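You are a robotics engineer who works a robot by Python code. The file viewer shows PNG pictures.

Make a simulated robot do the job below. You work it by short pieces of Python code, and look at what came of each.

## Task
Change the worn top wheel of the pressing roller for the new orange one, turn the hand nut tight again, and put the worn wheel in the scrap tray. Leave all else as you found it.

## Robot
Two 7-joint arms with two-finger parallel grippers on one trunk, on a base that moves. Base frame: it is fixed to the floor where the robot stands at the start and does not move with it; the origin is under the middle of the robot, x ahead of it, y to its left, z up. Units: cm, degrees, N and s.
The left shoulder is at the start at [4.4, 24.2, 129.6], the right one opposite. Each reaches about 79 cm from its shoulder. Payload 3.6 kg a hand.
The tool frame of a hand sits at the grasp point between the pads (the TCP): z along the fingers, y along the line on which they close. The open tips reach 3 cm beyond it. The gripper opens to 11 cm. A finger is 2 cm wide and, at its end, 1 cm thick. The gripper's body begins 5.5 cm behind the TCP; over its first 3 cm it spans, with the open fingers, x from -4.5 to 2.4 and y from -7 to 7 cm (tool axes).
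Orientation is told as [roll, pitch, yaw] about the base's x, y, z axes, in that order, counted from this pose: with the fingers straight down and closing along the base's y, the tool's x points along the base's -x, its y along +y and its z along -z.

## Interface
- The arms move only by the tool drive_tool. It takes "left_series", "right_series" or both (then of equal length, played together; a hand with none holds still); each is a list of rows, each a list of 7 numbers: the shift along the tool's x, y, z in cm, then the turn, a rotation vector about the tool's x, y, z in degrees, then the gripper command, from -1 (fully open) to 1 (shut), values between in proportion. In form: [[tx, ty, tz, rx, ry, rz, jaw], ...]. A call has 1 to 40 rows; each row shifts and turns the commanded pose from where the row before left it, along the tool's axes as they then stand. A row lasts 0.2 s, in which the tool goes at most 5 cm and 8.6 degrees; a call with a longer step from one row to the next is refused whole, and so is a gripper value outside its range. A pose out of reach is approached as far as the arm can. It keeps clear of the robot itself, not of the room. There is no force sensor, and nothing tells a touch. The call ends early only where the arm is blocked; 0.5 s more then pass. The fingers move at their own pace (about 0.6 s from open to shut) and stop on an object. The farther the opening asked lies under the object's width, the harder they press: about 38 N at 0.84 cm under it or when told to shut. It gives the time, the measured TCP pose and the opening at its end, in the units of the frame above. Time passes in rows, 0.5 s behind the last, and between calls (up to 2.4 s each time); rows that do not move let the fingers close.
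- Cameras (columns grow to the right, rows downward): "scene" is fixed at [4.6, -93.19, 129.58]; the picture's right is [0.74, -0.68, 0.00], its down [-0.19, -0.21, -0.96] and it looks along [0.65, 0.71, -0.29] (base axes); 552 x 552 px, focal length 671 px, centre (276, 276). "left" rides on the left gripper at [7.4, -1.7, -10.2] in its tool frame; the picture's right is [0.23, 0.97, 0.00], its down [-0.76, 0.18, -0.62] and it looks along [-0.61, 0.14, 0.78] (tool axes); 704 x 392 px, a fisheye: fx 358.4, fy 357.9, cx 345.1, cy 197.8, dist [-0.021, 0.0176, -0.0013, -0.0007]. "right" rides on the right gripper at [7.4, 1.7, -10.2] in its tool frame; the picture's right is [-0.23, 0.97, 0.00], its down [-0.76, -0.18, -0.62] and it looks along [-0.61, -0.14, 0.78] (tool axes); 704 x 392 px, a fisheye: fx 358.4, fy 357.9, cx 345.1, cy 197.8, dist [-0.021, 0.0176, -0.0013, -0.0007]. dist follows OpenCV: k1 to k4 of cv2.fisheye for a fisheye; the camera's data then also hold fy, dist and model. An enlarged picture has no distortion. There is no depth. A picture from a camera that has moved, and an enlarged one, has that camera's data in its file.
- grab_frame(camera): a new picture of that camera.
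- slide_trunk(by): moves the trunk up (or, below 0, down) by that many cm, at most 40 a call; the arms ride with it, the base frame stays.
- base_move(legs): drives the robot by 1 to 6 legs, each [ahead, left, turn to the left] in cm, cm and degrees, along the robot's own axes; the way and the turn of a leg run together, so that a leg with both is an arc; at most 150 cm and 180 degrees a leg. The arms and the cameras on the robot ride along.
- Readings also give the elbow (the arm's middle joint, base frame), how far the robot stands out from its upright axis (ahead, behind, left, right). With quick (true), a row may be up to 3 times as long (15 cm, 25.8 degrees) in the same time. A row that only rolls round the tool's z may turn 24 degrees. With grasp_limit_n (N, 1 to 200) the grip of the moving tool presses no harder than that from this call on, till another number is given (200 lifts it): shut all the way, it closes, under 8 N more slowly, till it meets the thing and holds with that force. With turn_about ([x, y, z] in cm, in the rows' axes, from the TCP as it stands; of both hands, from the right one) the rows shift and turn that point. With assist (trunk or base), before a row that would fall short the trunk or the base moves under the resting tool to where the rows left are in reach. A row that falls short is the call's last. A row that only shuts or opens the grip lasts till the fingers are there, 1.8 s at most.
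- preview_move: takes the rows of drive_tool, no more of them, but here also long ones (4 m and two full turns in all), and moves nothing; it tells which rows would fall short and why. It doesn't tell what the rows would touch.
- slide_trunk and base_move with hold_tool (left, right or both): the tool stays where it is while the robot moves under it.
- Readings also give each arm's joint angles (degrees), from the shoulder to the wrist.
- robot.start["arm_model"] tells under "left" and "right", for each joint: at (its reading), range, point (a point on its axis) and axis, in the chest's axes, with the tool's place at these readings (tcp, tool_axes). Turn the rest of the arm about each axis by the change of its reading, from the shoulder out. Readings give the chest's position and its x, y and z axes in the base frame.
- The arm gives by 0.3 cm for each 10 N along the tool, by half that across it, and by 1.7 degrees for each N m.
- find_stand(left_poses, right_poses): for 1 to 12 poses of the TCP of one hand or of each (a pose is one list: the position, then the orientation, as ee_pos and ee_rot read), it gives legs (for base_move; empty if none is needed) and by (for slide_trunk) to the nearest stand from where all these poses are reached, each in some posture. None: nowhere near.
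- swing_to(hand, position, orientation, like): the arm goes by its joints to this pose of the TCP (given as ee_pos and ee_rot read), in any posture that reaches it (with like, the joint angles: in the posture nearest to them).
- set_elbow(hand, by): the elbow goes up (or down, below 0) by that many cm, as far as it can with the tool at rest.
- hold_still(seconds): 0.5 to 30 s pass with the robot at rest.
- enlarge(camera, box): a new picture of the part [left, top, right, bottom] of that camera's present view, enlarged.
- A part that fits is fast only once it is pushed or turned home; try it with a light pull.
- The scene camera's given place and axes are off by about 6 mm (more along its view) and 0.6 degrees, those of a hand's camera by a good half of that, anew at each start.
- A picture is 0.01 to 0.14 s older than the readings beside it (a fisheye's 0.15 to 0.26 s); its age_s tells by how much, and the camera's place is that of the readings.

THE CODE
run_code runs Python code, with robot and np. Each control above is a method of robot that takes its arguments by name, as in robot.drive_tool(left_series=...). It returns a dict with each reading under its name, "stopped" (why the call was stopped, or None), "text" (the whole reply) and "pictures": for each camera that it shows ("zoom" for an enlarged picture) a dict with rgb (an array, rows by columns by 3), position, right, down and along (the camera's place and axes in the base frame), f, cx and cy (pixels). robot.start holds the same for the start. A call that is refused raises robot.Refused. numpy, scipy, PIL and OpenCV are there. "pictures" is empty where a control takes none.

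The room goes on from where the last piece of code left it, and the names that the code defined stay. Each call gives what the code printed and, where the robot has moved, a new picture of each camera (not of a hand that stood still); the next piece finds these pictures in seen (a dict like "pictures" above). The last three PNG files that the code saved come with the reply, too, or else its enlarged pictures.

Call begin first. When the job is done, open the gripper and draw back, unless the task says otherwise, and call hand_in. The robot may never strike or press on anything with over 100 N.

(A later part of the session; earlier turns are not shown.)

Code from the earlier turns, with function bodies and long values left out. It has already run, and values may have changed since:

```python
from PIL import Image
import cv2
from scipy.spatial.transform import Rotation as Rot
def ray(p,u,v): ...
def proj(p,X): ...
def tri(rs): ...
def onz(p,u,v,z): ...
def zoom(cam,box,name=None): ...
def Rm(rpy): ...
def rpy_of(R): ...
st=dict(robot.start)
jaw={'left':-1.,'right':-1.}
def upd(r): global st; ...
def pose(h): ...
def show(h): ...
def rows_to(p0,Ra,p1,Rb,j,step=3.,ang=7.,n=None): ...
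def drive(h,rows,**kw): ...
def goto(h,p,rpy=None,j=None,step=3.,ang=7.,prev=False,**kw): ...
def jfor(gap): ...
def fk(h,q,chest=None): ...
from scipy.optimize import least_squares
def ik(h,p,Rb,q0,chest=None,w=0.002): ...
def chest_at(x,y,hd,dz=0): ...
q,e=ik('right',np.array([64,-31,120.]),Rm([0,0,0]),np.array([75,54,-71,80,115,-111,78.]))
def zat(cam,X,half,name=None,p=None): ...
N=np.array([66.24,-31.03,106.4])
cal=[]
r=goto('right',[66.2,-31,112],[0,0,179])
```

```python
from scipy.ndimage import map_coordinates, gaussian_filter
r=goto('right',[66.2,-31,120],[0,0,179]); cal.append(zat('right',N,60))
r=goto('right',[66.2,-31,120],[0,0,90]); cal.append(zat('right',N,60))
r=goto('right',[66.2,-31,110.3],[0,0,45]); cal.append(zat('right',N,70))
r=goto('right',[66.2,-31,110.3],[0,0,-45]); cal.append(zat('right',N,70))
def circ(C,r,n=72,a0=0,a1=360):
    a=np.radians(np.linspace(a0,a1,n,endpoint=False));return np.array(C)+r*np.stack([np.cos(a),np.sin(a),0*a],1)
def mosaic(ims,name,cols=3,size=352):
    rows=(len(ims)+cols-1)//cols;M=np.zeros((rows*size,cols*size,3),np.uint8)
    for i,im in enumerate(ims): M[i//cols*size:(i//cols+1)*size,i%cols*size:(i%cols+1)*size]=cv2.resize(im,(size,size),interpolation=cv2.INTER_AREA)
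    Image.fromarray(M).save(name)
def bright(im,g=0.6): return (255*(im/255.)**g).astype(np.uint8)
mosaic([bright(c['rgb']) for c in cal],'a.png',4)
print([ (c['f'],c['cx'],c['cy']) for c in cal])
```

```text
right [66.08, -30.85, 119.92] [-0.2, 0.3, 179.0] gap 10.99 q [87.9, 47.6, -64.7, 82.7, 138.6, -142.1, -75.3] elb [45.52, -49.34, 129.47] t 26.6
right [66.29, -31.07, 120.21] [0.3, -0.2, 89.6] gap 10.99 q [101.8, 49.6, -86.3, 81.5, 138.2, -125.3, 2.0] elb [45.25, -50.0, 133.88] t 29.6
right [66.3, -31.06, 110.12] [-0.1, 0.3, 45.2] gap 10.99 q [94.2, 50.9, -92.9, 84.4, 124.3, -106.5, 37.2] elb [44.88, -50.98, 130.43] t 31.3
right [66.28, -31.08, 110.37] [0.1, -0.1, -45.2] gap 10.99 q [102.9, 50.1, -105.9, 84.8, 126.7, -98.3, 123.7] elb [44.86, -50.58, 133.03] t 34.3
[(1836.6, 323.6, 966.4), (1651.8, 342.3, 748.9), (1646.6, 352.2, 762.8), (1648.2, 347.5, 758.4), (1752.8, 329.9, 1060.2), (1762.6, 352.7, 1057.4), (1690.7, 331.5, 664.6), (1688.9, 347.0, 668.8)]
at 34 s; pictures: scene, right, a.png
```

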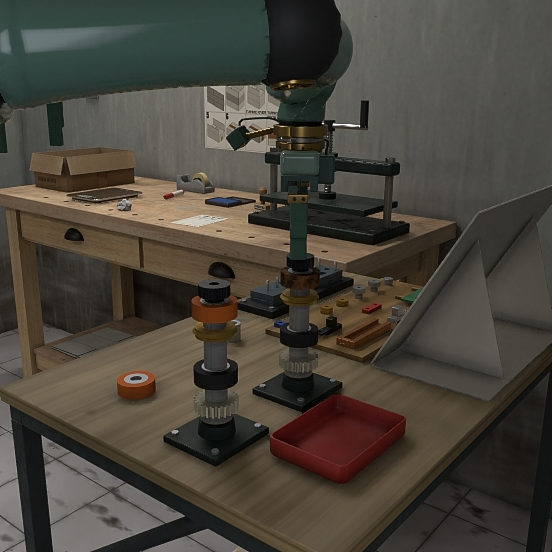

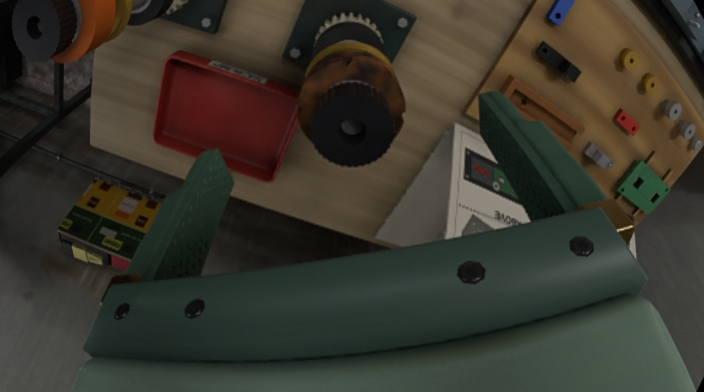

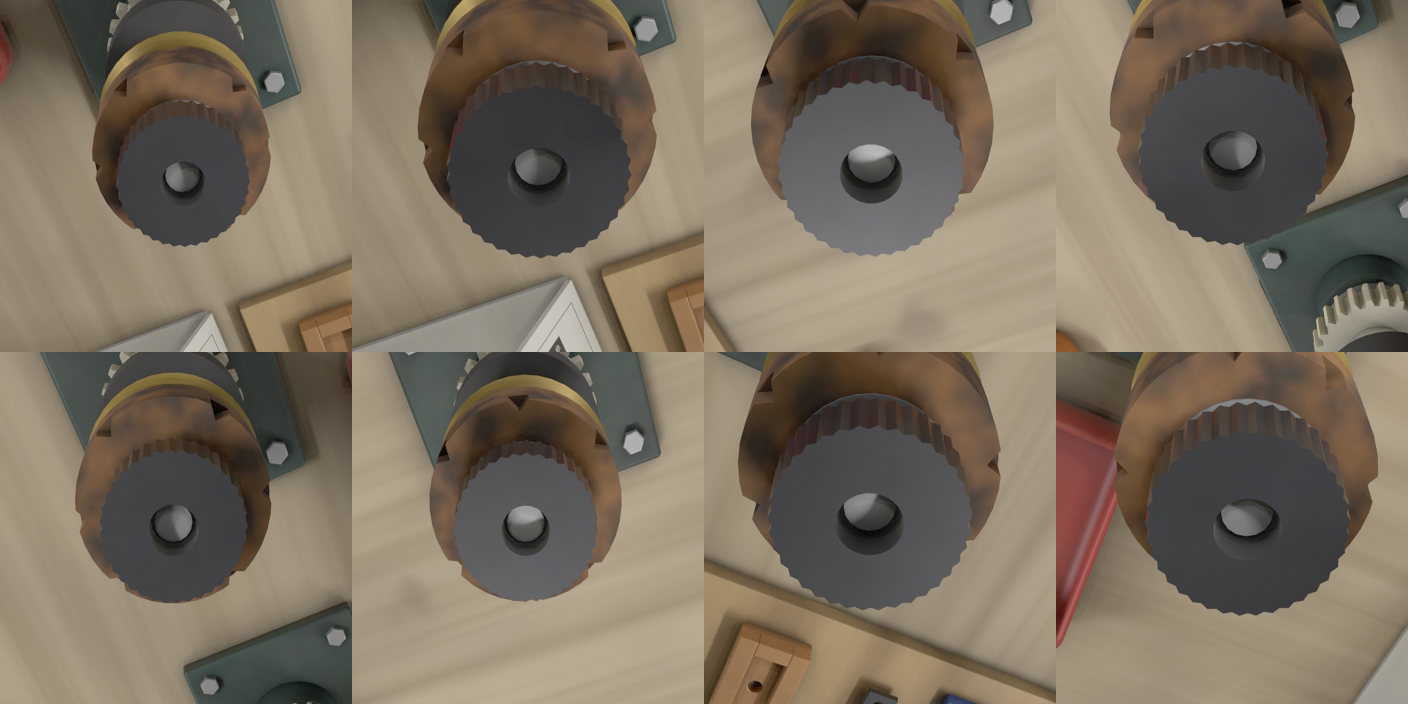

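```python
def nut_contour(c):
    im=cv2.GaussianBlur(c['rgb'].astype(np.float32),(0,0),1.2)
    m=((im[...,2]-im[...,0])>0.02*im[...,0])&(im[...,1]<im[...,2])&(im[...,1]-im[...,0]<4)
    m=cv2.morphologyEx(m.astype(np.uint8),cv2.MORPH_OPEN,np.ones((5,5),np.uint8))
    cs,_=cv2.findContours(m,cv2.RETR_EXTERNAL,cv2.CHAIN_APPROX_NONE)
    return max(cs,key=cv2.contourArea)[:,0,:].astype(float)
ims=[]
for c in cal:
    c['ct']=nut_contour(c);im=bright(c['rgb']).copy()
    for u,v in c['ct'].astype(int): im[max(v-1,0):v+1,max(u-1,0):u+1]=(0,255,0)
    ims.append(im)
mosaic(ims,'a.png',4)
def fix(c,x):
    # x: rotation (deg, camera axes) and shift (cm, camera axes)
    Rc=np.stack([c['right'],c['down'],c['along']],1)
    d=dict(c);R2=Rc@Rot.from_rotvec(x[:3],degrees=True).as_matrix()
    d['right'],d['down'],d['along']=R2.T;d['position']=np.array(c['position'])+Rc@x[3:6];return d
def onz_n(p,uv,z):
    uv=np.atleast_2d(np.array(uv,float))
    d=((uv[:,0]-p['cx'])/p['f'])[:,None]*p['right']+((uv[:,1]-p['cy'])/p['f'])[:,None]*p['down']+p['along']
    return p['position']+d*((z-p['position'][2])/d[:,2])[:,None]
def res(x):
    out=[]
    for c in cal:
        P=onz_n(fix(c,x[4:]),c['ct'][::12],x[2]);out.append((np.hypot(*(P[:,:2]-x[:2]).T)-x[3])/0.05/np.sqrt(len(P)/3))
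    return np.r_[np.concatenate(out),x[4:7]/0.3,x[7:10]/0.25]
s=least_squares(res,np.r_[N,1.8,np.zeros(6)],loss='soft_l1');print(s.x);CR=s.x[4:];
print(np.sqrt(np.diag(np.linalg.inv(s.jac.T@s.jac))))
def fitc(P):
    s=least_squares(lambda x:np.hypot(*(P[:,:2]-x[:2]).T)-x[2],np.r_[P[:,:2].mean(0),1.5],loss='soft_l1',f_scale=0.03);return s.x
for c in cal: print(fitc(onz_n(fix(c,CR),c['ct'],s.x[2])).round(3),fitc(onz_n(c,c['ct'],s.x[2])))
```

```text
[ 66.45 -31.02 106.91   1.75   0.69  -0.38  -0.05   0.07   0.77   0.1 ]
[0.02 0.02 0.6  0.04 0.34 0.26 0.29 0.08 0.37 0.27]
[ 66.38 -30.95   1.8 ] [ 65.96 -30.74   1.78]
[ 66.45 -30.89   1.79] [ 65.85 -30.71   1.76]
[ 66.51 -31.17   1.55] [ 66.32 -31.76   1.53]
[ 66.45 -31.05   1.82] [ 67.04 -31.25   1.78]
[ 66.31 -30.89   1.85] [ 66.75 -31.09   1.83]
[ 66.43 -31.     1.74] [ 66.23 -31.44   1.72]
[ 66.48 -31.17   1.75] [ 65.9  -31.49   1.71]
[ 66.58 -31.07   1.81] [ 66.26 -30.49   1.77]
at 34 s; pictures: a.png
```

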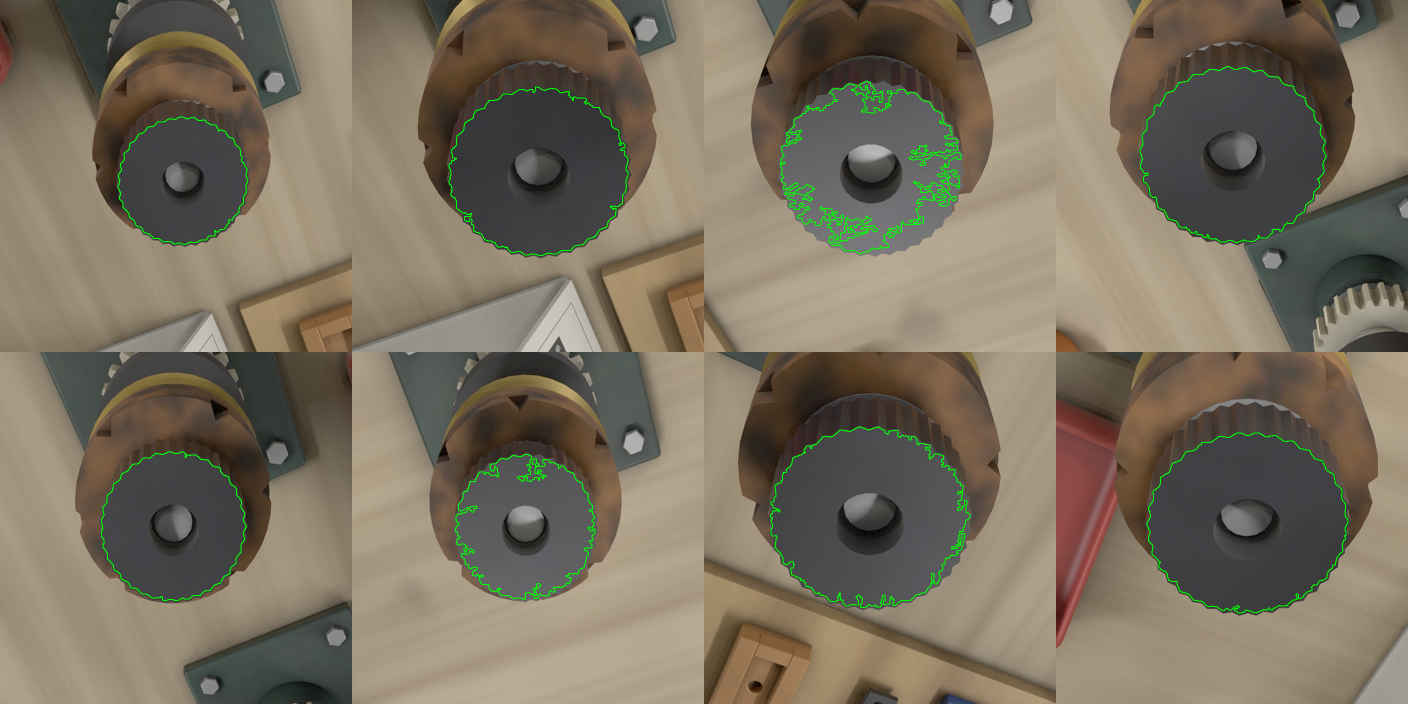

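```python
def nut_contour(c):
    im=cv2.GaussianBlur(c['rgb'].astype(np.float32),(0,0),1.5)
    m=((im[...,2]-im[...,0])>0)&(im[...,1]<im[...,2]+1)&(im[...,1]-im[...,0]<4)
    m=cv2.morphologyEx(m.astype(np.uint8),cv2.MORPH_OPEN,np.ones((7,7),np.uint8))
    cs,_=cv2.findContours(m,cv2.RETR_EXTERNAL,cv2.CHAIN_APPROX_NONE)
    return cv2.convexHull(max(cs,key=cv2.contourArea))[:,0,:].astype(float)
ims=[]
for c in cal:
    c['ct']=nut_contour(c);im=bright(c['rgb']).copy()
    for u,v in c['ct'].astype(int): im[max(v-2,0):v+2,max(u-2,0):u+2]=(0,255,0)
    ims.append(im)
mosaic(ims,'a.png',4)
hc=[(366,358),(374,353.5),(334.5,348),(354,322),(347,354),(347,358),(332,344),(380,356)]
def res(x):
    out=[]
    for c,h in zip(cal,hc):
        cc=fix(c,x[4:]);out.append((proj(cc,x[:3])[0]-h)/8)
        P=onz_n(cc,c['ct'],x[2]);f=fitc(P);out.append([(f[2]/x[3]-1)/0.006])
    return np.r_[np.concatenate(out),x[4:7]/0.3,x[7:10]/0.25,(x[2]-106.4)/0.3]
s=least_squares(res,np.r_[N,1.8,np.zeros(6)],diff_step=1e-4,x_scale=0.1);print(s.x);CR=s.x[4:];
print(np.sqrt(np.diag(np.linalg.inv(s.jac.T@s.jac))))
for c,h in zip(cal,hc): print(fitc(onz_n(fix(c,CR),c['ct'],s.x[2])).round(3),onz_n(fix(c,CR),h,s.x[2]),c['tcp'][0],rpy_of(c['tcp'][1]))
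```

```text
[ 66.45 -31.02 106.3    1.89  -0.15  -0.11  -0.04  -0.03   0.22   0.07]
[0.03 0.03 0.21 0.02 0.23 0.25 0.28 0.09 0.14 0.18]
[ 66.48 -30.93   1.87] [[ 66.36 -30.9  106.3 ]] [ 63.98 -31.02 121.99] [ 0.   0.  -0.2]
[ 66.42 -30.9    1.88] [[ 66.41 -30.89 106.3 ]] [ 66.2  -31.1  111.98] [0.1 0.2 0.2]
[ 66.49 -31.05   1.89] [[ 66.48 -31.04 106.3 ]] [ 66.31 -30.88 112.  ] [-0.2  0.1 89.9]
[ 66.49 -31.05   1.9 ] [[ 66.49 -31.05 106.3 ]] [ 66.08 -31.01 111.97] [  0.2  -0.2 179.1]
[ 66.29 -30.89   1.91] [[ 66.32 -30.91 106.3 ]] [ 66.08 -30.85 119.92] [ -0.2   0.3 179. ]
[ 66.43 -31.01   1.88] [[ 66.43 -31.   106.3 ]] [ 66.29 -31.07 120.21] [ 0.3 -0.2 89.6]
[ 66.47 -31.18   1.87] [[ 66.47 -31.17 106.3 ]] [ 66.3  -31.06 110.12] [-0.1  0.3 45.2]
[ 66.56 -31.07   1.9 ] [[ 66.54 -31.09 106.3 ]] [ 66.28 -31.08 110.37] [  0.1  -0.1 -45.2]
at 34 s; pictures: a.png
```

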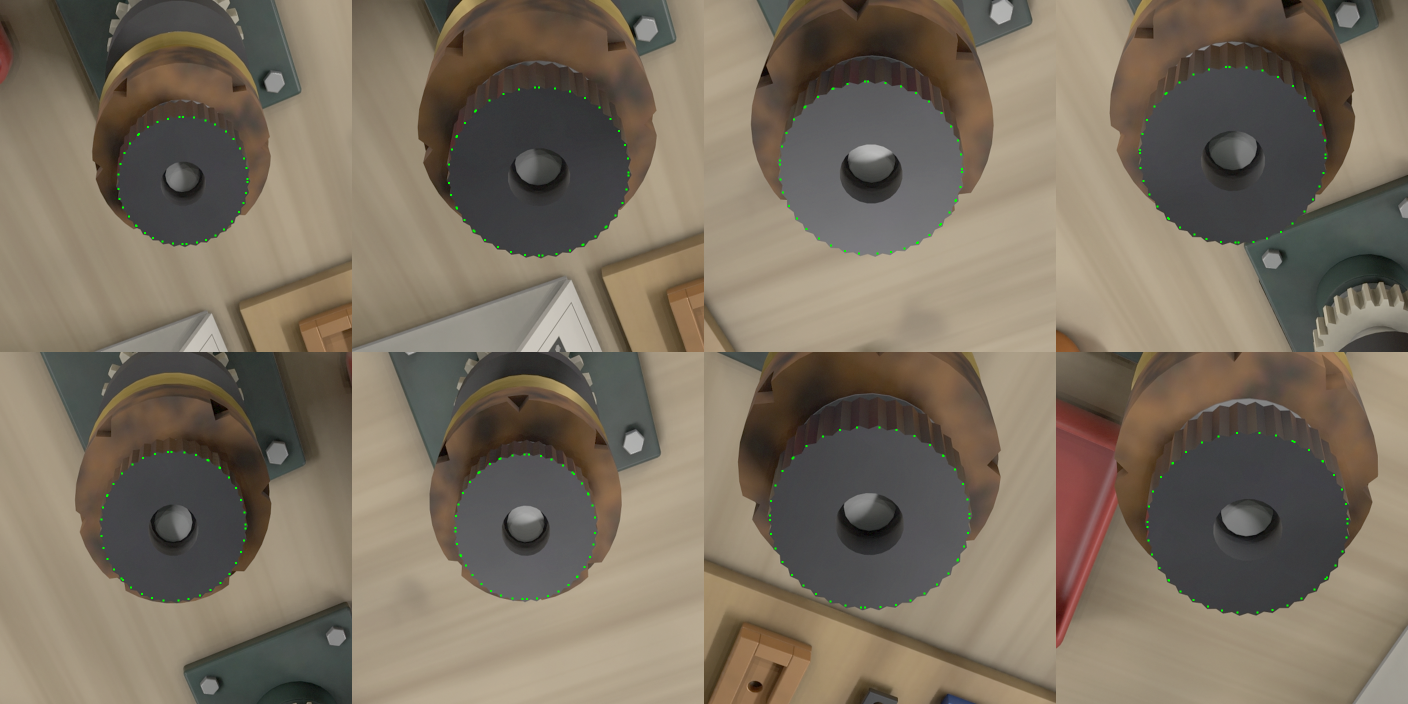

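```python
AX=np.array([66.45,-31.02])
cmd={h:pose(h) for h in ('left','right')}
errs={'left':[],'right':[]}
def mv(h,p=None,rpy=None,j=None,step=3.,ang=7.,n=None,quiet=False,**kw):
    p0,Ra=cmd[h]
    p=p0 if p is None else np.array(p,float)
    Rb=Ra if rpy is None else Rm(rpy)
    if j is not None: jaw[h]=j
    rows=rows_to(p0,Ra,p,Rb,jaw[h],step,ang,n)
    r=drive(h,rows,**kw);cmd[h]=(p,Rb)
    chk(h,r,quiet);return r
def chk(h,r,quiet=False):
    pm,Rmm=pose(h);p,Rb=cmd[h]
    e=np.r_[pm-p,Rot.from_matrix(Rmm@Rb.T).as_rotvec(degrees=True)];errs[h].append(e)
    if r.get('stopped') or 'short' in r['text']: print(r['text'])
    if not quiet: print(h,'cmd',p,'err',e,'yaw',st[h+'_ee_rot'][2],'gap',st[h+'_finger_gap'],'q',st[h+'_joint angles'],'elb',st[h+'_elbow'])
def resync(h,k=4):
    e=np.mean(errs[h][-k:],0);p,Rb=cmd[h]
    cmd[h]=(p+e[:3],Rot.from_rotvec(e[3:],degrees=True).as_matrix()@Rb);errs[h]=[];print('resync',e)
mv('right',[*AX,110.3],[0,0,-45],j=jfor(7))
mv('right',[*AX,110.8]);mv('right',[*AX,110.3]);mv('right',[*AX,109.8]);mv('right',[*AX,109.3])
resync('right',5)
mv('right',[*AX,108.0],[0,0,-45],step=0.7)
zs=zat('scene',[*AX,106],46,'a.png')
zr=zat('right',N,120,'b.png')
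```

```text
right cmd [ 66.45 -31.02 110.3 ] err [-0.05  0.14 -0.04 -0.07 -0.07  0.3 ] yaw -44.7 gap 7.01 q [102.6, 49.8, -105.7, 84.4, 126.5, -98.2, 123.0] elb [44.97, -50.04, 132.94]
right cmd [ 66.45 -31.02 110.8 ] err [-0.2   0.22  0.   -0.07 -0.21  0.3 ] yaw -44.7 gap 7.01 q [103.3, 50.0, -105.7, 84.5, 127.2, -99.0, 123.2] elb [45.14, -50.5, 133.22]
right cmd [ 66.45 -31.02 110.3 ] err [-0.29  0.1   0.   -0.07 -0.07  0.3 ] yaw -44.7 gap 7.01 q [102.7, 50.1, -105.7, 84.7, 126.6, -98.4, 123.2] elb [45.23, -50.76, 132.97]
right cmd [ 66.45 -31.02 109.8 ] err [-0.22  0.03 -0.06 -0.14 -0.14  0.3 ] yaw -44.7 gap 7.01 q [102.0, 50.0, -105.7, 84.5, 125.9, -97.7, 122.8] elb [44.78, -50.39, 132.85]
right cmd [ 66.45 -31.02 109.3 ] err [-0.17  0.14  0.01 -0.07 -0.07  0.3 ] yaw -44.7 gap 7.01 q [101.4, 49.9, -105.6, 84.5, 125.3, -97.0, 122.6] elb [44.97, -50.17, 132.58]
resync [-0.19  0.13 -0.02 -0.08 -0.11  0.3 ]
right cmd [ 66.45 -31.02 108.  ] err [-0.09  0.   -0.09 -0.07 -0.21 -0.1 ] yaw -45.1 gap 7.01 q [99.7, 49.6, -105.6, 83.6, 123.9, -95.3, 121.9] elb [45.24, -50.19, 131.7]
at 38 s; pictures: scene, right, a.png, b.png
```

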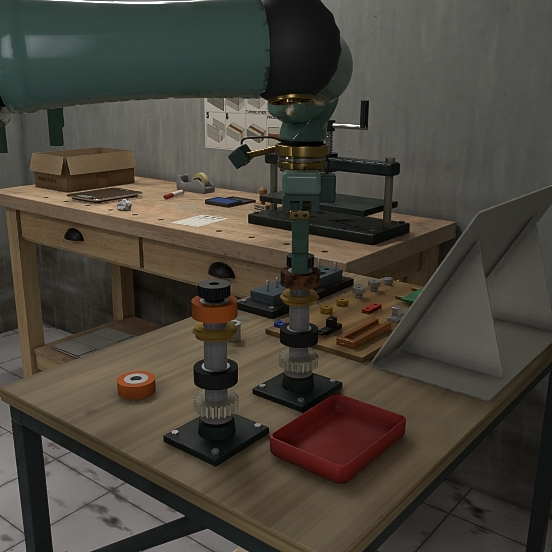

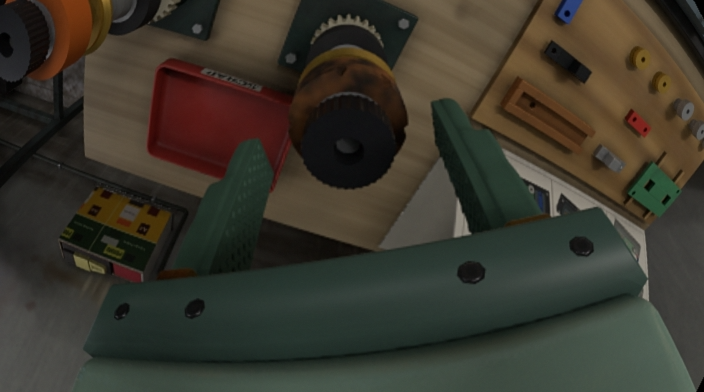

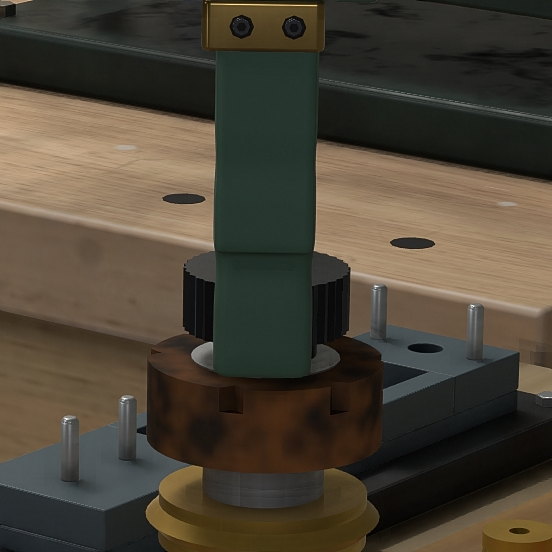

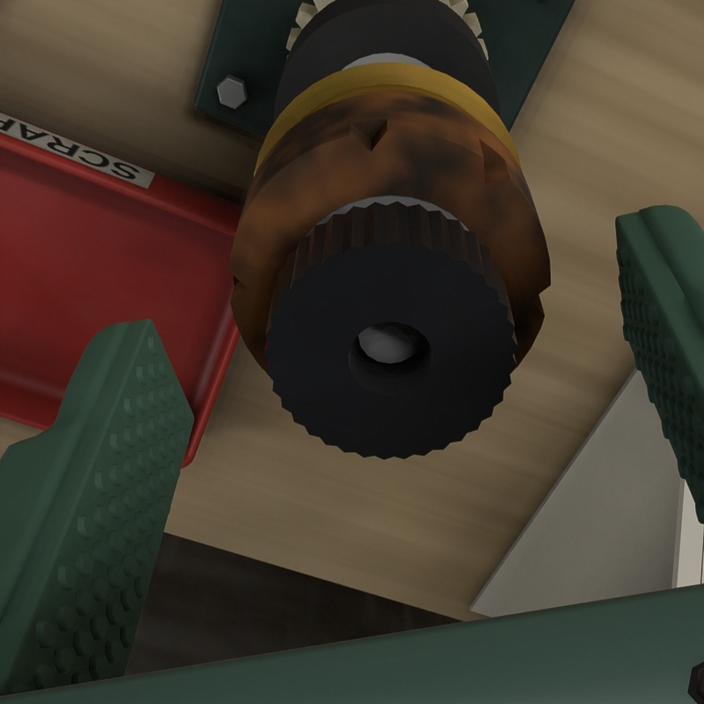

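```python
def grip(h,j,n=3,**kw):
    jaw[h]=j;r=drive(h,[[0,0,0,0,0,0,float(j)]]*n,**kw);chk(h,r);return r
def twist(h,deg,dz=0.,per=8.,quiet=False,**kw):
    # deg>0: anticlockwise seen from above, dz>0: up
    n=max(1,int(np.ceil(abs(deg)/per)))
    rows=[[0,0,-dz/n,0,0,-deg/n,float(jaw[h])]]*n
    r=drive(h,rows,**kw);p,Rb=cmd[h]
    cmd[h]=(p-Rb[:,2]*dz,Rb@Rot.from_euler('z',-deg,degrees=True).as_matrix());chk(h,r,quiet);return r
mv('right',[*AX,107.75])
grip('right',1,n=5)
zs0=zat('scene',[*AX,104],46,'a.png')
twist('right',60,0.03,per=5)
zs1=zat('scene',[*AX,104],46,'b.png')
zr=zat('right',N,120,'c.png')
```

```text
right cmd [ 66.45 -31.02 107.75] err [ 0.06  0.   -0.05 -0.07 -0.21 -0.1 ] yaw -45.1 gap 7.01 q [99.4, 49.5, -105.6, 83.4, 123.6, -94.9, 121.7] elb [45.34, -50.28, 131.76]
right cmd [ 66.45 -31.02 107.75] err [-0.16 -0.02  0.03 -0.07 -0.21 -0.1 ] yaw -45.1 gap 3.67 q [99.4, 49.6, -105.6, 83.6, 123.7, -95.1, 121.8] elb [45.34, -50.28, 131.76]
right cmd [ 66.45 -31.02 107.78] err [ 0.09 -0.12  0.01  0.1   0.03  0.  ] yaw 15.0 gap 3.62 q [93.0, 50.5, -95.6, 83.5, 121.6, -101.0, 64.4] elb [45.06, -50.49, 130.01]
at 43 s; pictures: scene, right, a.png, b.png, c.png
```

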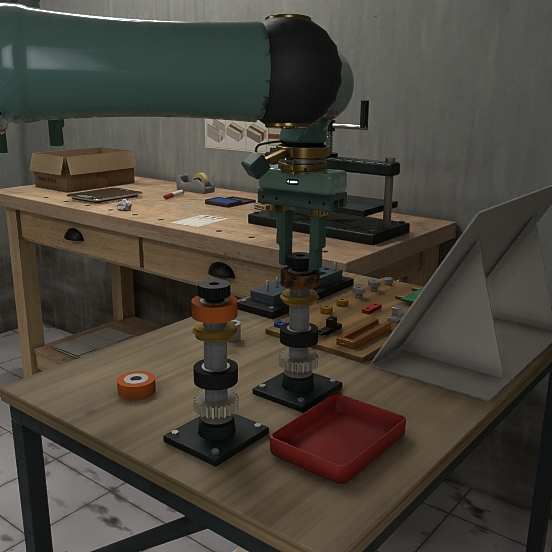

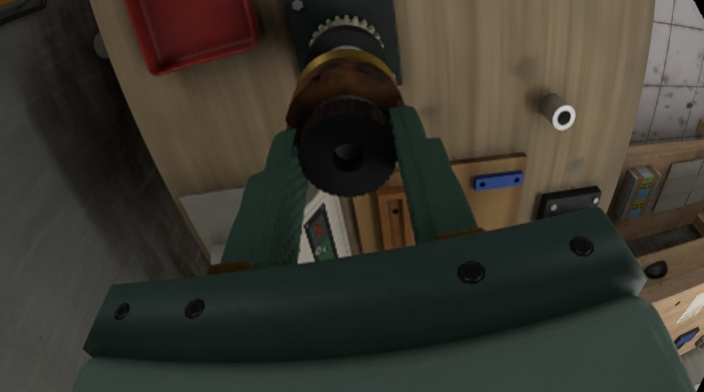

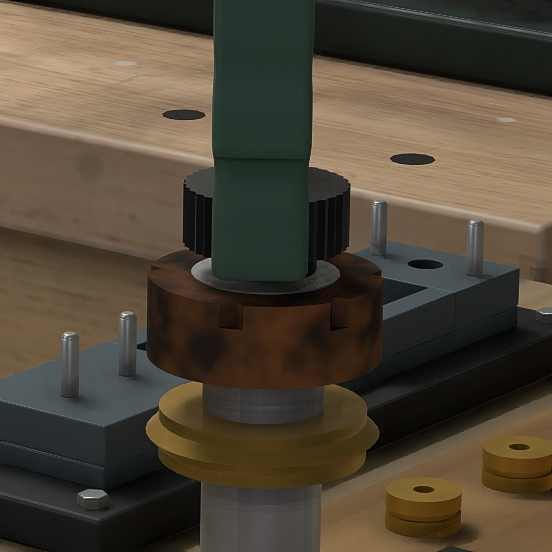

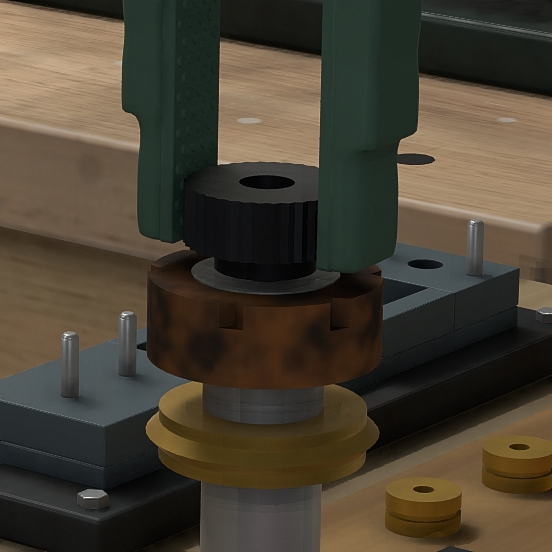

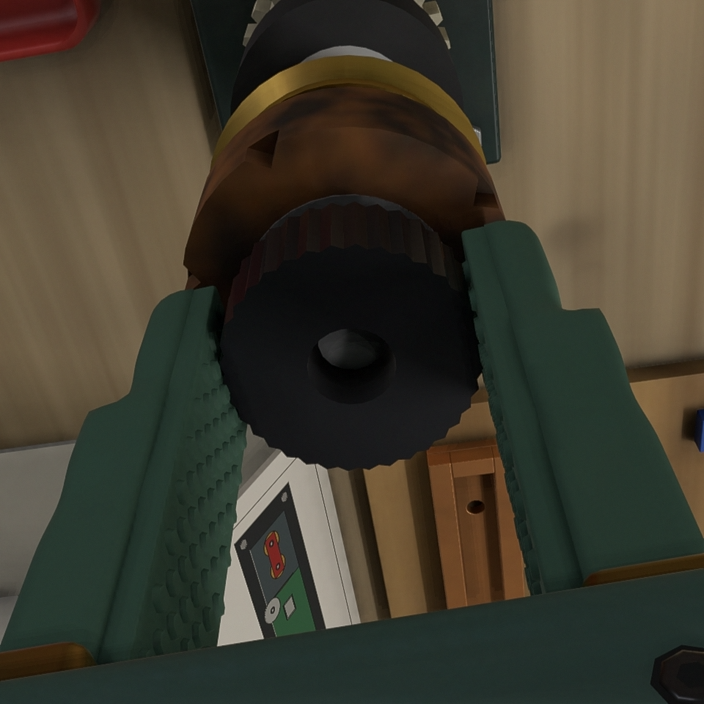

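```python
def sz(name=None):
    return zoom('scene',[255,226,347,318],name)
za_=sz()
twist('right',90,0.12,per=6)
zb_=sz()
twist('right',90,0.12,per=6)
zc_=sz()
Image.fromarray(np.hstack([bright(z['rgb']) for z in (za_,zb_,zc_)])).save('a.png')
zr=zat('right',N,120,'c.png')
```

```text
right cmd [ 66.45 -31.02 107.9 ] err [ 0.11 -0.12 -0.07  0.07  0.12 -0.1 ] yaw 104.9 gap 3.62 q [85.1, 50.3, -83.4, 83.4, 119.6, -108.8, -22.1] elb [44.89, -50.52, 127.51]
right cmd [ 66.45 -31.02 108.02] err [-0.03 -0.04 -0.22 -0.07 -0.12 -0.  ] yaw -165.0 gap 3.62 q [76.4, 49.0, -69.6, 83.6, 117.6, -117.9, -108.2] elb [44.77, -50.19, 124.53]
at 49 s; pictures: scene, right, a.png, c.png
```

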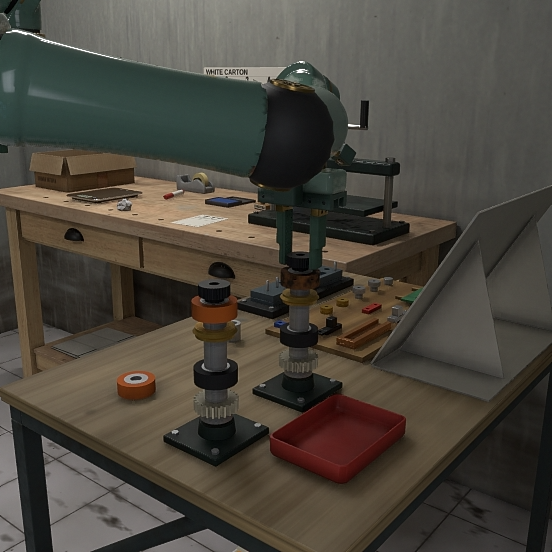

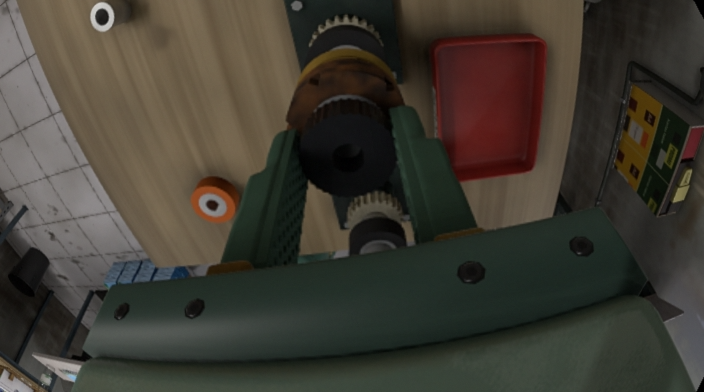

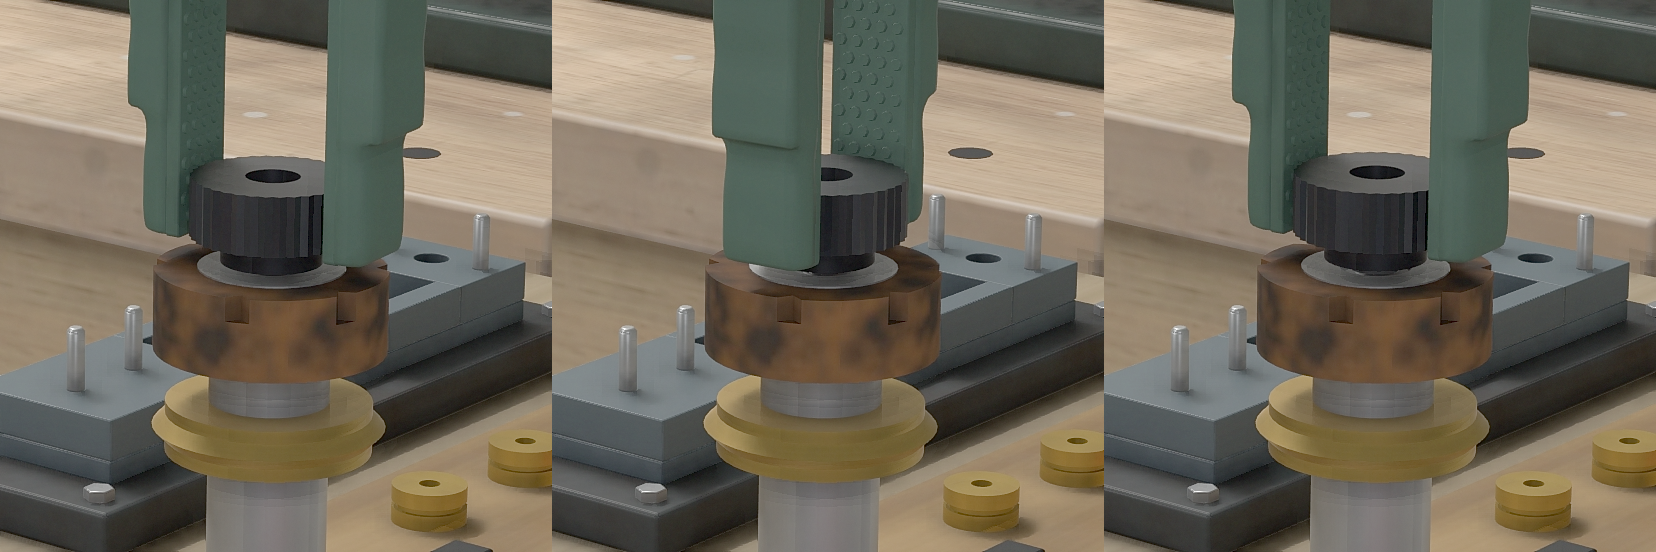

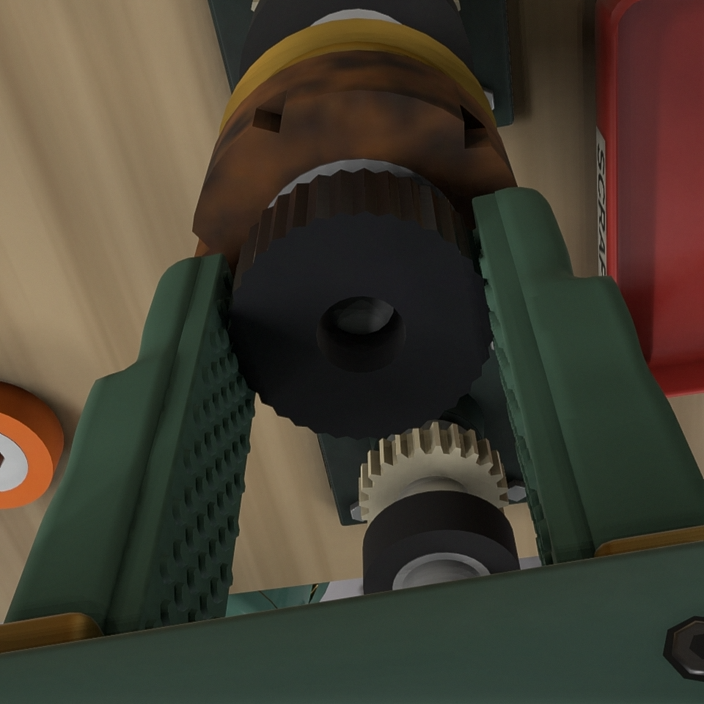

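```python
turned=240
def yaw_cmd(h): return rpy_of(cmd[h][1])[2]
grip('right',jfor(6))
zd=sz()
mv('right',[*AX,107.95],quiet=True)
twist('right',-270,0,per=15)
grip('right',1,n=4)
twist('right',300,0.17,per=10);turned+=300
ze=sz()
p=cmd['right'][0].copy()
mv('right',p+[0,0,0.35]);zf=sz();mv('right',p)
Image.fromarray(np.hstack([bright(z['rgb']) for z in (zd,ze,zf)])).save('a.png')
zr=zat('right',N,120,'c.png')
```

```text
right cmd [ 66.45 -31.02 108.02] err [-0.05  0.08  0.05 -0.07 -0.12 -0.  ] yaw -165.0 gap 6.02 q [76.7, 48.9, -69.6, 83.4, 118.0, -118.3, -108.1] elb [44.69, -49.8, 124.94]
right cmd [ 66.45 -31.02 107.95] err [-0.08 -0.11 -0.04 -0.05  0.19 -0.1 ] yaw -75.1 gap 6.02 q [102.0, 49.0, -109.4, 83.1, 125.1, -93.2, 150.6] elb [45.31, -49.92, 132.55]
right cmd [ 66.45 -31.02 107.95] err [-0.18 -0.02  0.07  0.27 -0.24 -0.1 ] yaw -75.1 gap 3.62 q [102.0, 49.4, -109.2, 83.6, 124.7, -92.8, 150.5] elb [45.35, -50.01, 132.63]
right cmd [ 66.45 -31.02 108.12] err [-0.09 -0.04  0.03 -0.14  0.14  0.  ] yaw -135.0 gap 3.62 q [75.0, 48.6, -66.2, 83.8, 118.3, -121.5, -136.5] elb [44.66, -49.73, 123.98]
right cmd [ 66.45 -31.02 108.47] err [-0.09 -0.04 -0.32 -0.21 -0.07  0.3 ] yaw -134.7 gap 3.62 q [75.0, 48.8, -66.2, 84.2, 118.4, -121.5, -136.5] elb [44.66, -49.73, 123.98]
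right cmd [ 66.45 -31.02 108.12] err [-0.09 -0.04  0.03 -0.28 -0.14  0.3 ] yaw -134.7 gap 3.62 q [74.9, 48.7, -66.1, 84.0, 118.2, -121.4, -136.7] elb [44.66, -49.73, 123.98]
at 63 s; pictures: scene, right, a.png, c.png
```

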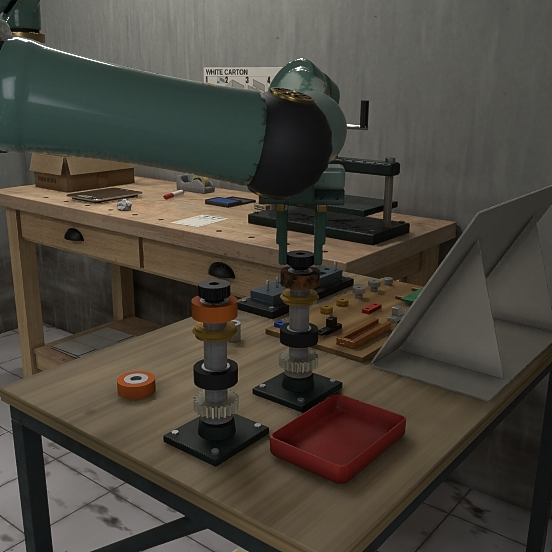

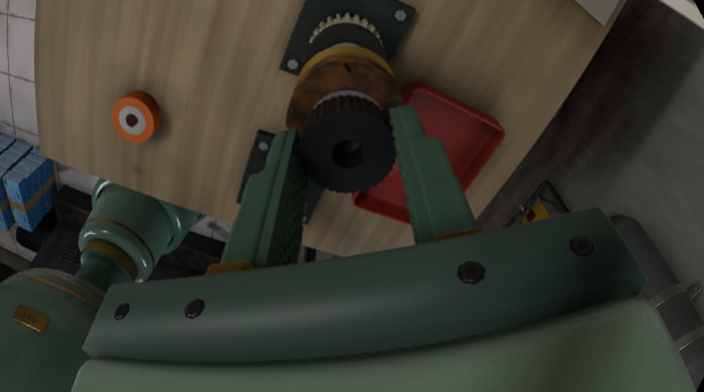

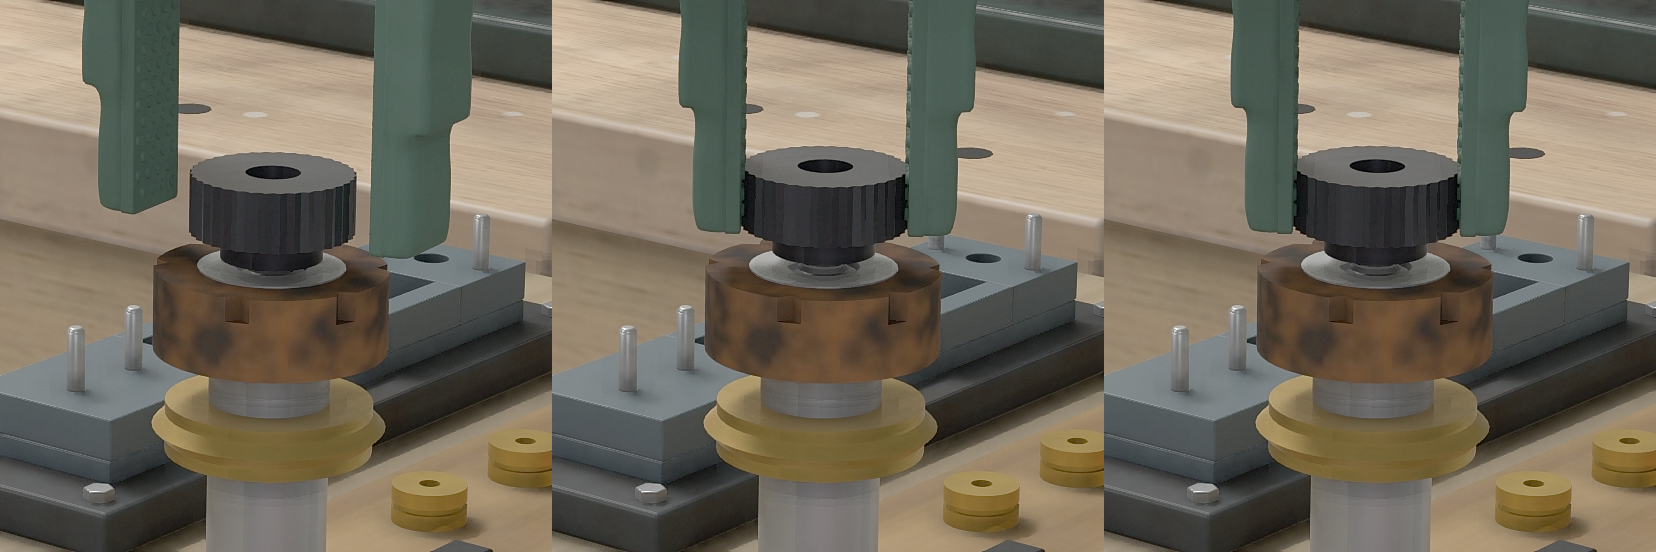

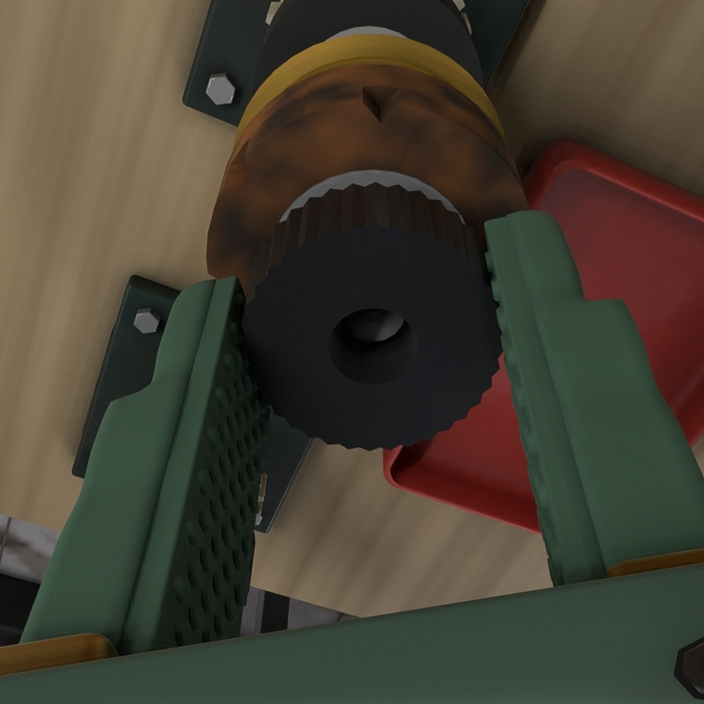

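```python
def stroke_off():
    global turned
    grip('right',jfor(6),n=2)
    twist('right',-300,0,per=20,quiet=True)
    grip('right',1,n=4)
    twist('right',300,0.146,per=12);turned+=300
    p=cmd['right'][0].copy()
    mv('right',p+[0,0,0.4]);z=sz()
    free=errs['right'][-1][2]>-0.2
    if not free: mv('right',p,quiet=True)
    return free,z
ims=[]
for i in range(3):
    free,z=stroke_off();ims.append(bright(z['rgb']));print(turned,free)
    if free: break
Image.fromarray(np.hstack(ims)).save('a.png')
```

```text
right cmd [ 66.45 -31.02 108.12] err [ 0.05 -0.08  0.15 -0.28 -0.14  0.3 ] yaw -134.7 gap 6.03 q [75.2, 48.6, -66.1, 83.8, 118.4, -121.7, -136.6] elb [45.01, -50.18, 124.11]
right cmd [ 66.45 -31.02 108.12] err [ 0.04 -0.06  0.29 -0.07 -0.12  0.  ] yaw -75.0 gap 3.61 q [104.4, 49.2, -111.1, 84.1, 126.1, -93.0, 150.6] elb [45.21, -50.04, 132.77]
right cmd [ 66.45 -31.02 108.27] err [ 0.01  0.11  0.15 -0.14 -0.    0.1 ] yaw -134.9 gap 3.61 q [75.7, 48.7, -66.0, 84.2, 119.2, -122.5, -135.7] elb [44.84, -50.13, 123.84]
right cmd [ 66.45 -31.02 108.67] err [ 0.01  0.11 -0.25 -0.14  0.14  0.1 ] yaw -134.9 gap 3.61 q [75.8, 48.8, -66.0, 84.5, 119.4, -122.6, -135.4] elb [44.84, -50.13, 123.84]
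840 False
right cmd [ 66.45 -31.02 108.27] err [ 0.    0.16  0.19 -0.14  0.14  0.  ] yaw -135.0 gap 6.0 q [75.8, 48.7, -66.0, 84.2, 119.3, -122.6, -135.5] elb [44.84, -50.13, 123.84]
right cmd [ 66.45 -31.02 108.27] err [-0.02  0.09  0.23 -0.05  0.19 -0.1 ] yaw -75.1 gap 3.61 q [104.4, 49.3, -110.1, 84.0, 126.6, -94.4, 151.2] elb [45.2, -50.06, 132.68]
right cmd [ 66.45 -31.02 108.41] err [ 0.09 -0.12  0.18  0.    0.    0.  ] yaw -135.0 gap 3.61 q [74.3, 48.3, -63.7, 84.1, 119.2, -124.1, -135.2] elb [44.53, -49.71, 123.7]
right cmd [ 66.45 -31.02 108.81] err [ 0.09 -0.12 -0.22  0.    0.14 -0.  ] yaw -135.0 gap 3.61 q [74.4, 48.2, -63.8, 84.1, 119.3, -124.3, -134.9] elb [44.86, -49.72, 123.71]
1140 False
right cmd [ 66.45 -31.02 108.41] err [ 0.04 -0.07  0.34  0.07  0.07  0.  ] yaw -135.0 gap 6.05 q [74.4, 48.2, -63.7, 83.8, 119.3, -124.2, -135.2] elb [44.78, -49.62, 123.52]
right cmd [ 66.45 -31.02 108.41] err [ 0.   -0.05  0.34  0.03 -0.1  -0.1 ] yaw -75.1 gap 3.61 q [105.7, 49.4, -111.3, 84.5, 127.1, -93.8, 151.1] elb [44.9, -50.23, 133.04]
right cmd [ 66.45 -31.02 108.56] err [ 0.01 -0.13  0.44  0.07 -0.07  0.2 ] yaw -134.8 gap 3.61 q [74.4, 48.4, -63.8, 84.1, 119.2, -124.0, -135.3] elb [44.9, -50.0, 123.77]
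right cmd [ 66.45 -31.02 108.96] err [ 0.01 -0.13  0.04  0.07 -0.07  0.2 ] yaw -134.8 gap 3.61 q [74.4, 48.4, -63.8, 84.3, 119.3, -124.1, -135.1] elb [44.85, -50.23, 124.21]
1440 True
at 98 s; pictures: scene, right, a.png
```

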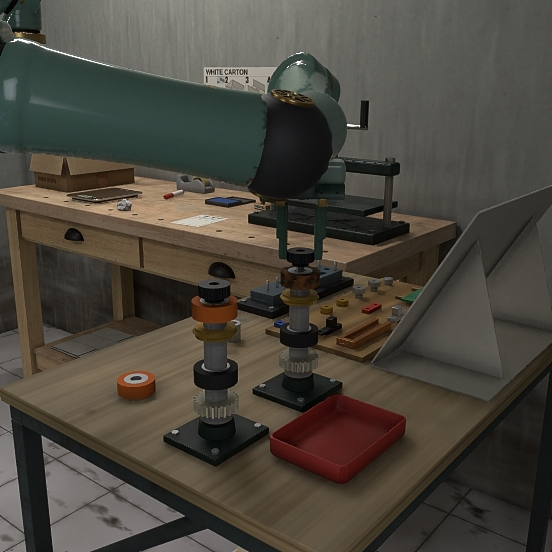

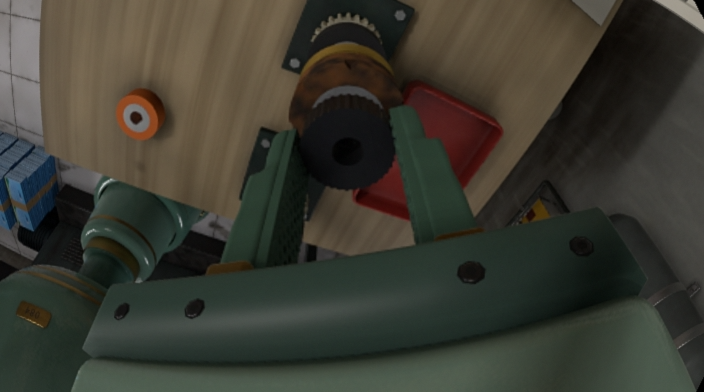

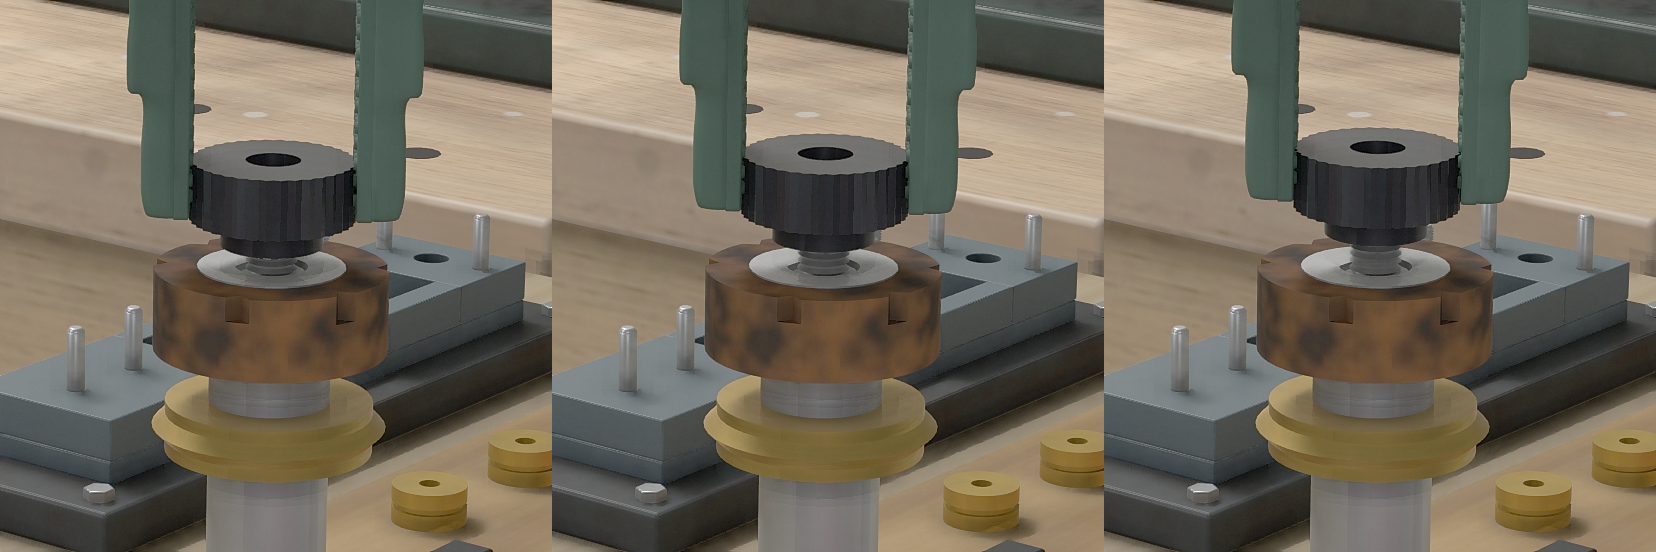

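```python
p=cmd['right'][0].copy()
mv('right',p-[0,0,0.4])
def znut(): return 106.3+0.1+turned/360*0.175
def stroke_off():
    global turned
    grip('right',jfor(6),n=2)
    twist('right',-300,0,per=20,quiet=True)
    resync('right',2)
    mv('right',[*AX,znut()+1.5],[0,0,-75],quiet=True)
    grip('right',1,n=4)
    twist('right',300,0.146,per=12);turned+=300
    p=cmd['right'][0].copy();z0=st['right_ee_pos'][2]
    mv('right',p+[0,0,0.4]);z=sz()
    free=st['right_ee_pos'][2]-z0>0.22
    if not free: mv('right',p,quiet=True)
    return free,z
ims=[]
for i in range(3):
    free,z=stroke_off();ims.append(bright(z['rgb']));print(turned,free)
    if free: break
Image.fromarray(np.hstack(ims)).save('a.png')
```

```text
right cmd [ 66.45 -31.02 108.56] err [ 0.01 -0.13  0.44  0.07 -0.07  0.2 ] yaw -134.8 gap 3.61 q [74.3, 48.3, -63.7, 84.0, 119.1, -124.0, -135.3] elb [44.77, -49.82, 123.86]
right cmd [ 66.45 -31.02 108.56] err [ 0.08 -0.14  0.51  0.07 -0.07  0.2 ] yaw -134.8 gap 6.03 q [74.6, 48.4, -63.8, 84.0, 119.4, -124.3, -135.2] elb [44.86, -49.76, 124.11]
resync [ 0.04 -0.07  0.53  0.04 -0.04 -0.05]
right cmd [ 66.45 -31.02 108.6 ] err [-0.08  0.1  -0.12 -0.03  0.1   0.2 ] yaw -74.8 gap 3.61 q [106.3, 48.9, -112.6, 84.1, 127.6, -93.1, 150.4] elb [45.37, -50.01, 133.28]
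right cmd [ 66.45 -31.02 108.75] err [-0.02  0.02  0.16  0.14 -0.28  0.3 ] yaw -134.7 gap 3.61 q [75.2, 48.7, -65.1, 84.4, 119.1, -122.8, -135.7] elb [44.72, -50.11, 124.05]
right cmd [ 66.45 -31.02 109.15] err [-0.14 -0.07  0.08  0.07 -0.21 -0.  ] yaw -135.0 gap 3.61 q [75.9, 48.7, -65.4, 84.4, 119.9, -123.4, -135.0] elb [44.75, -49.98, 123.82]
1740 True
at 110 s; pictures: scene, right, a.png
```

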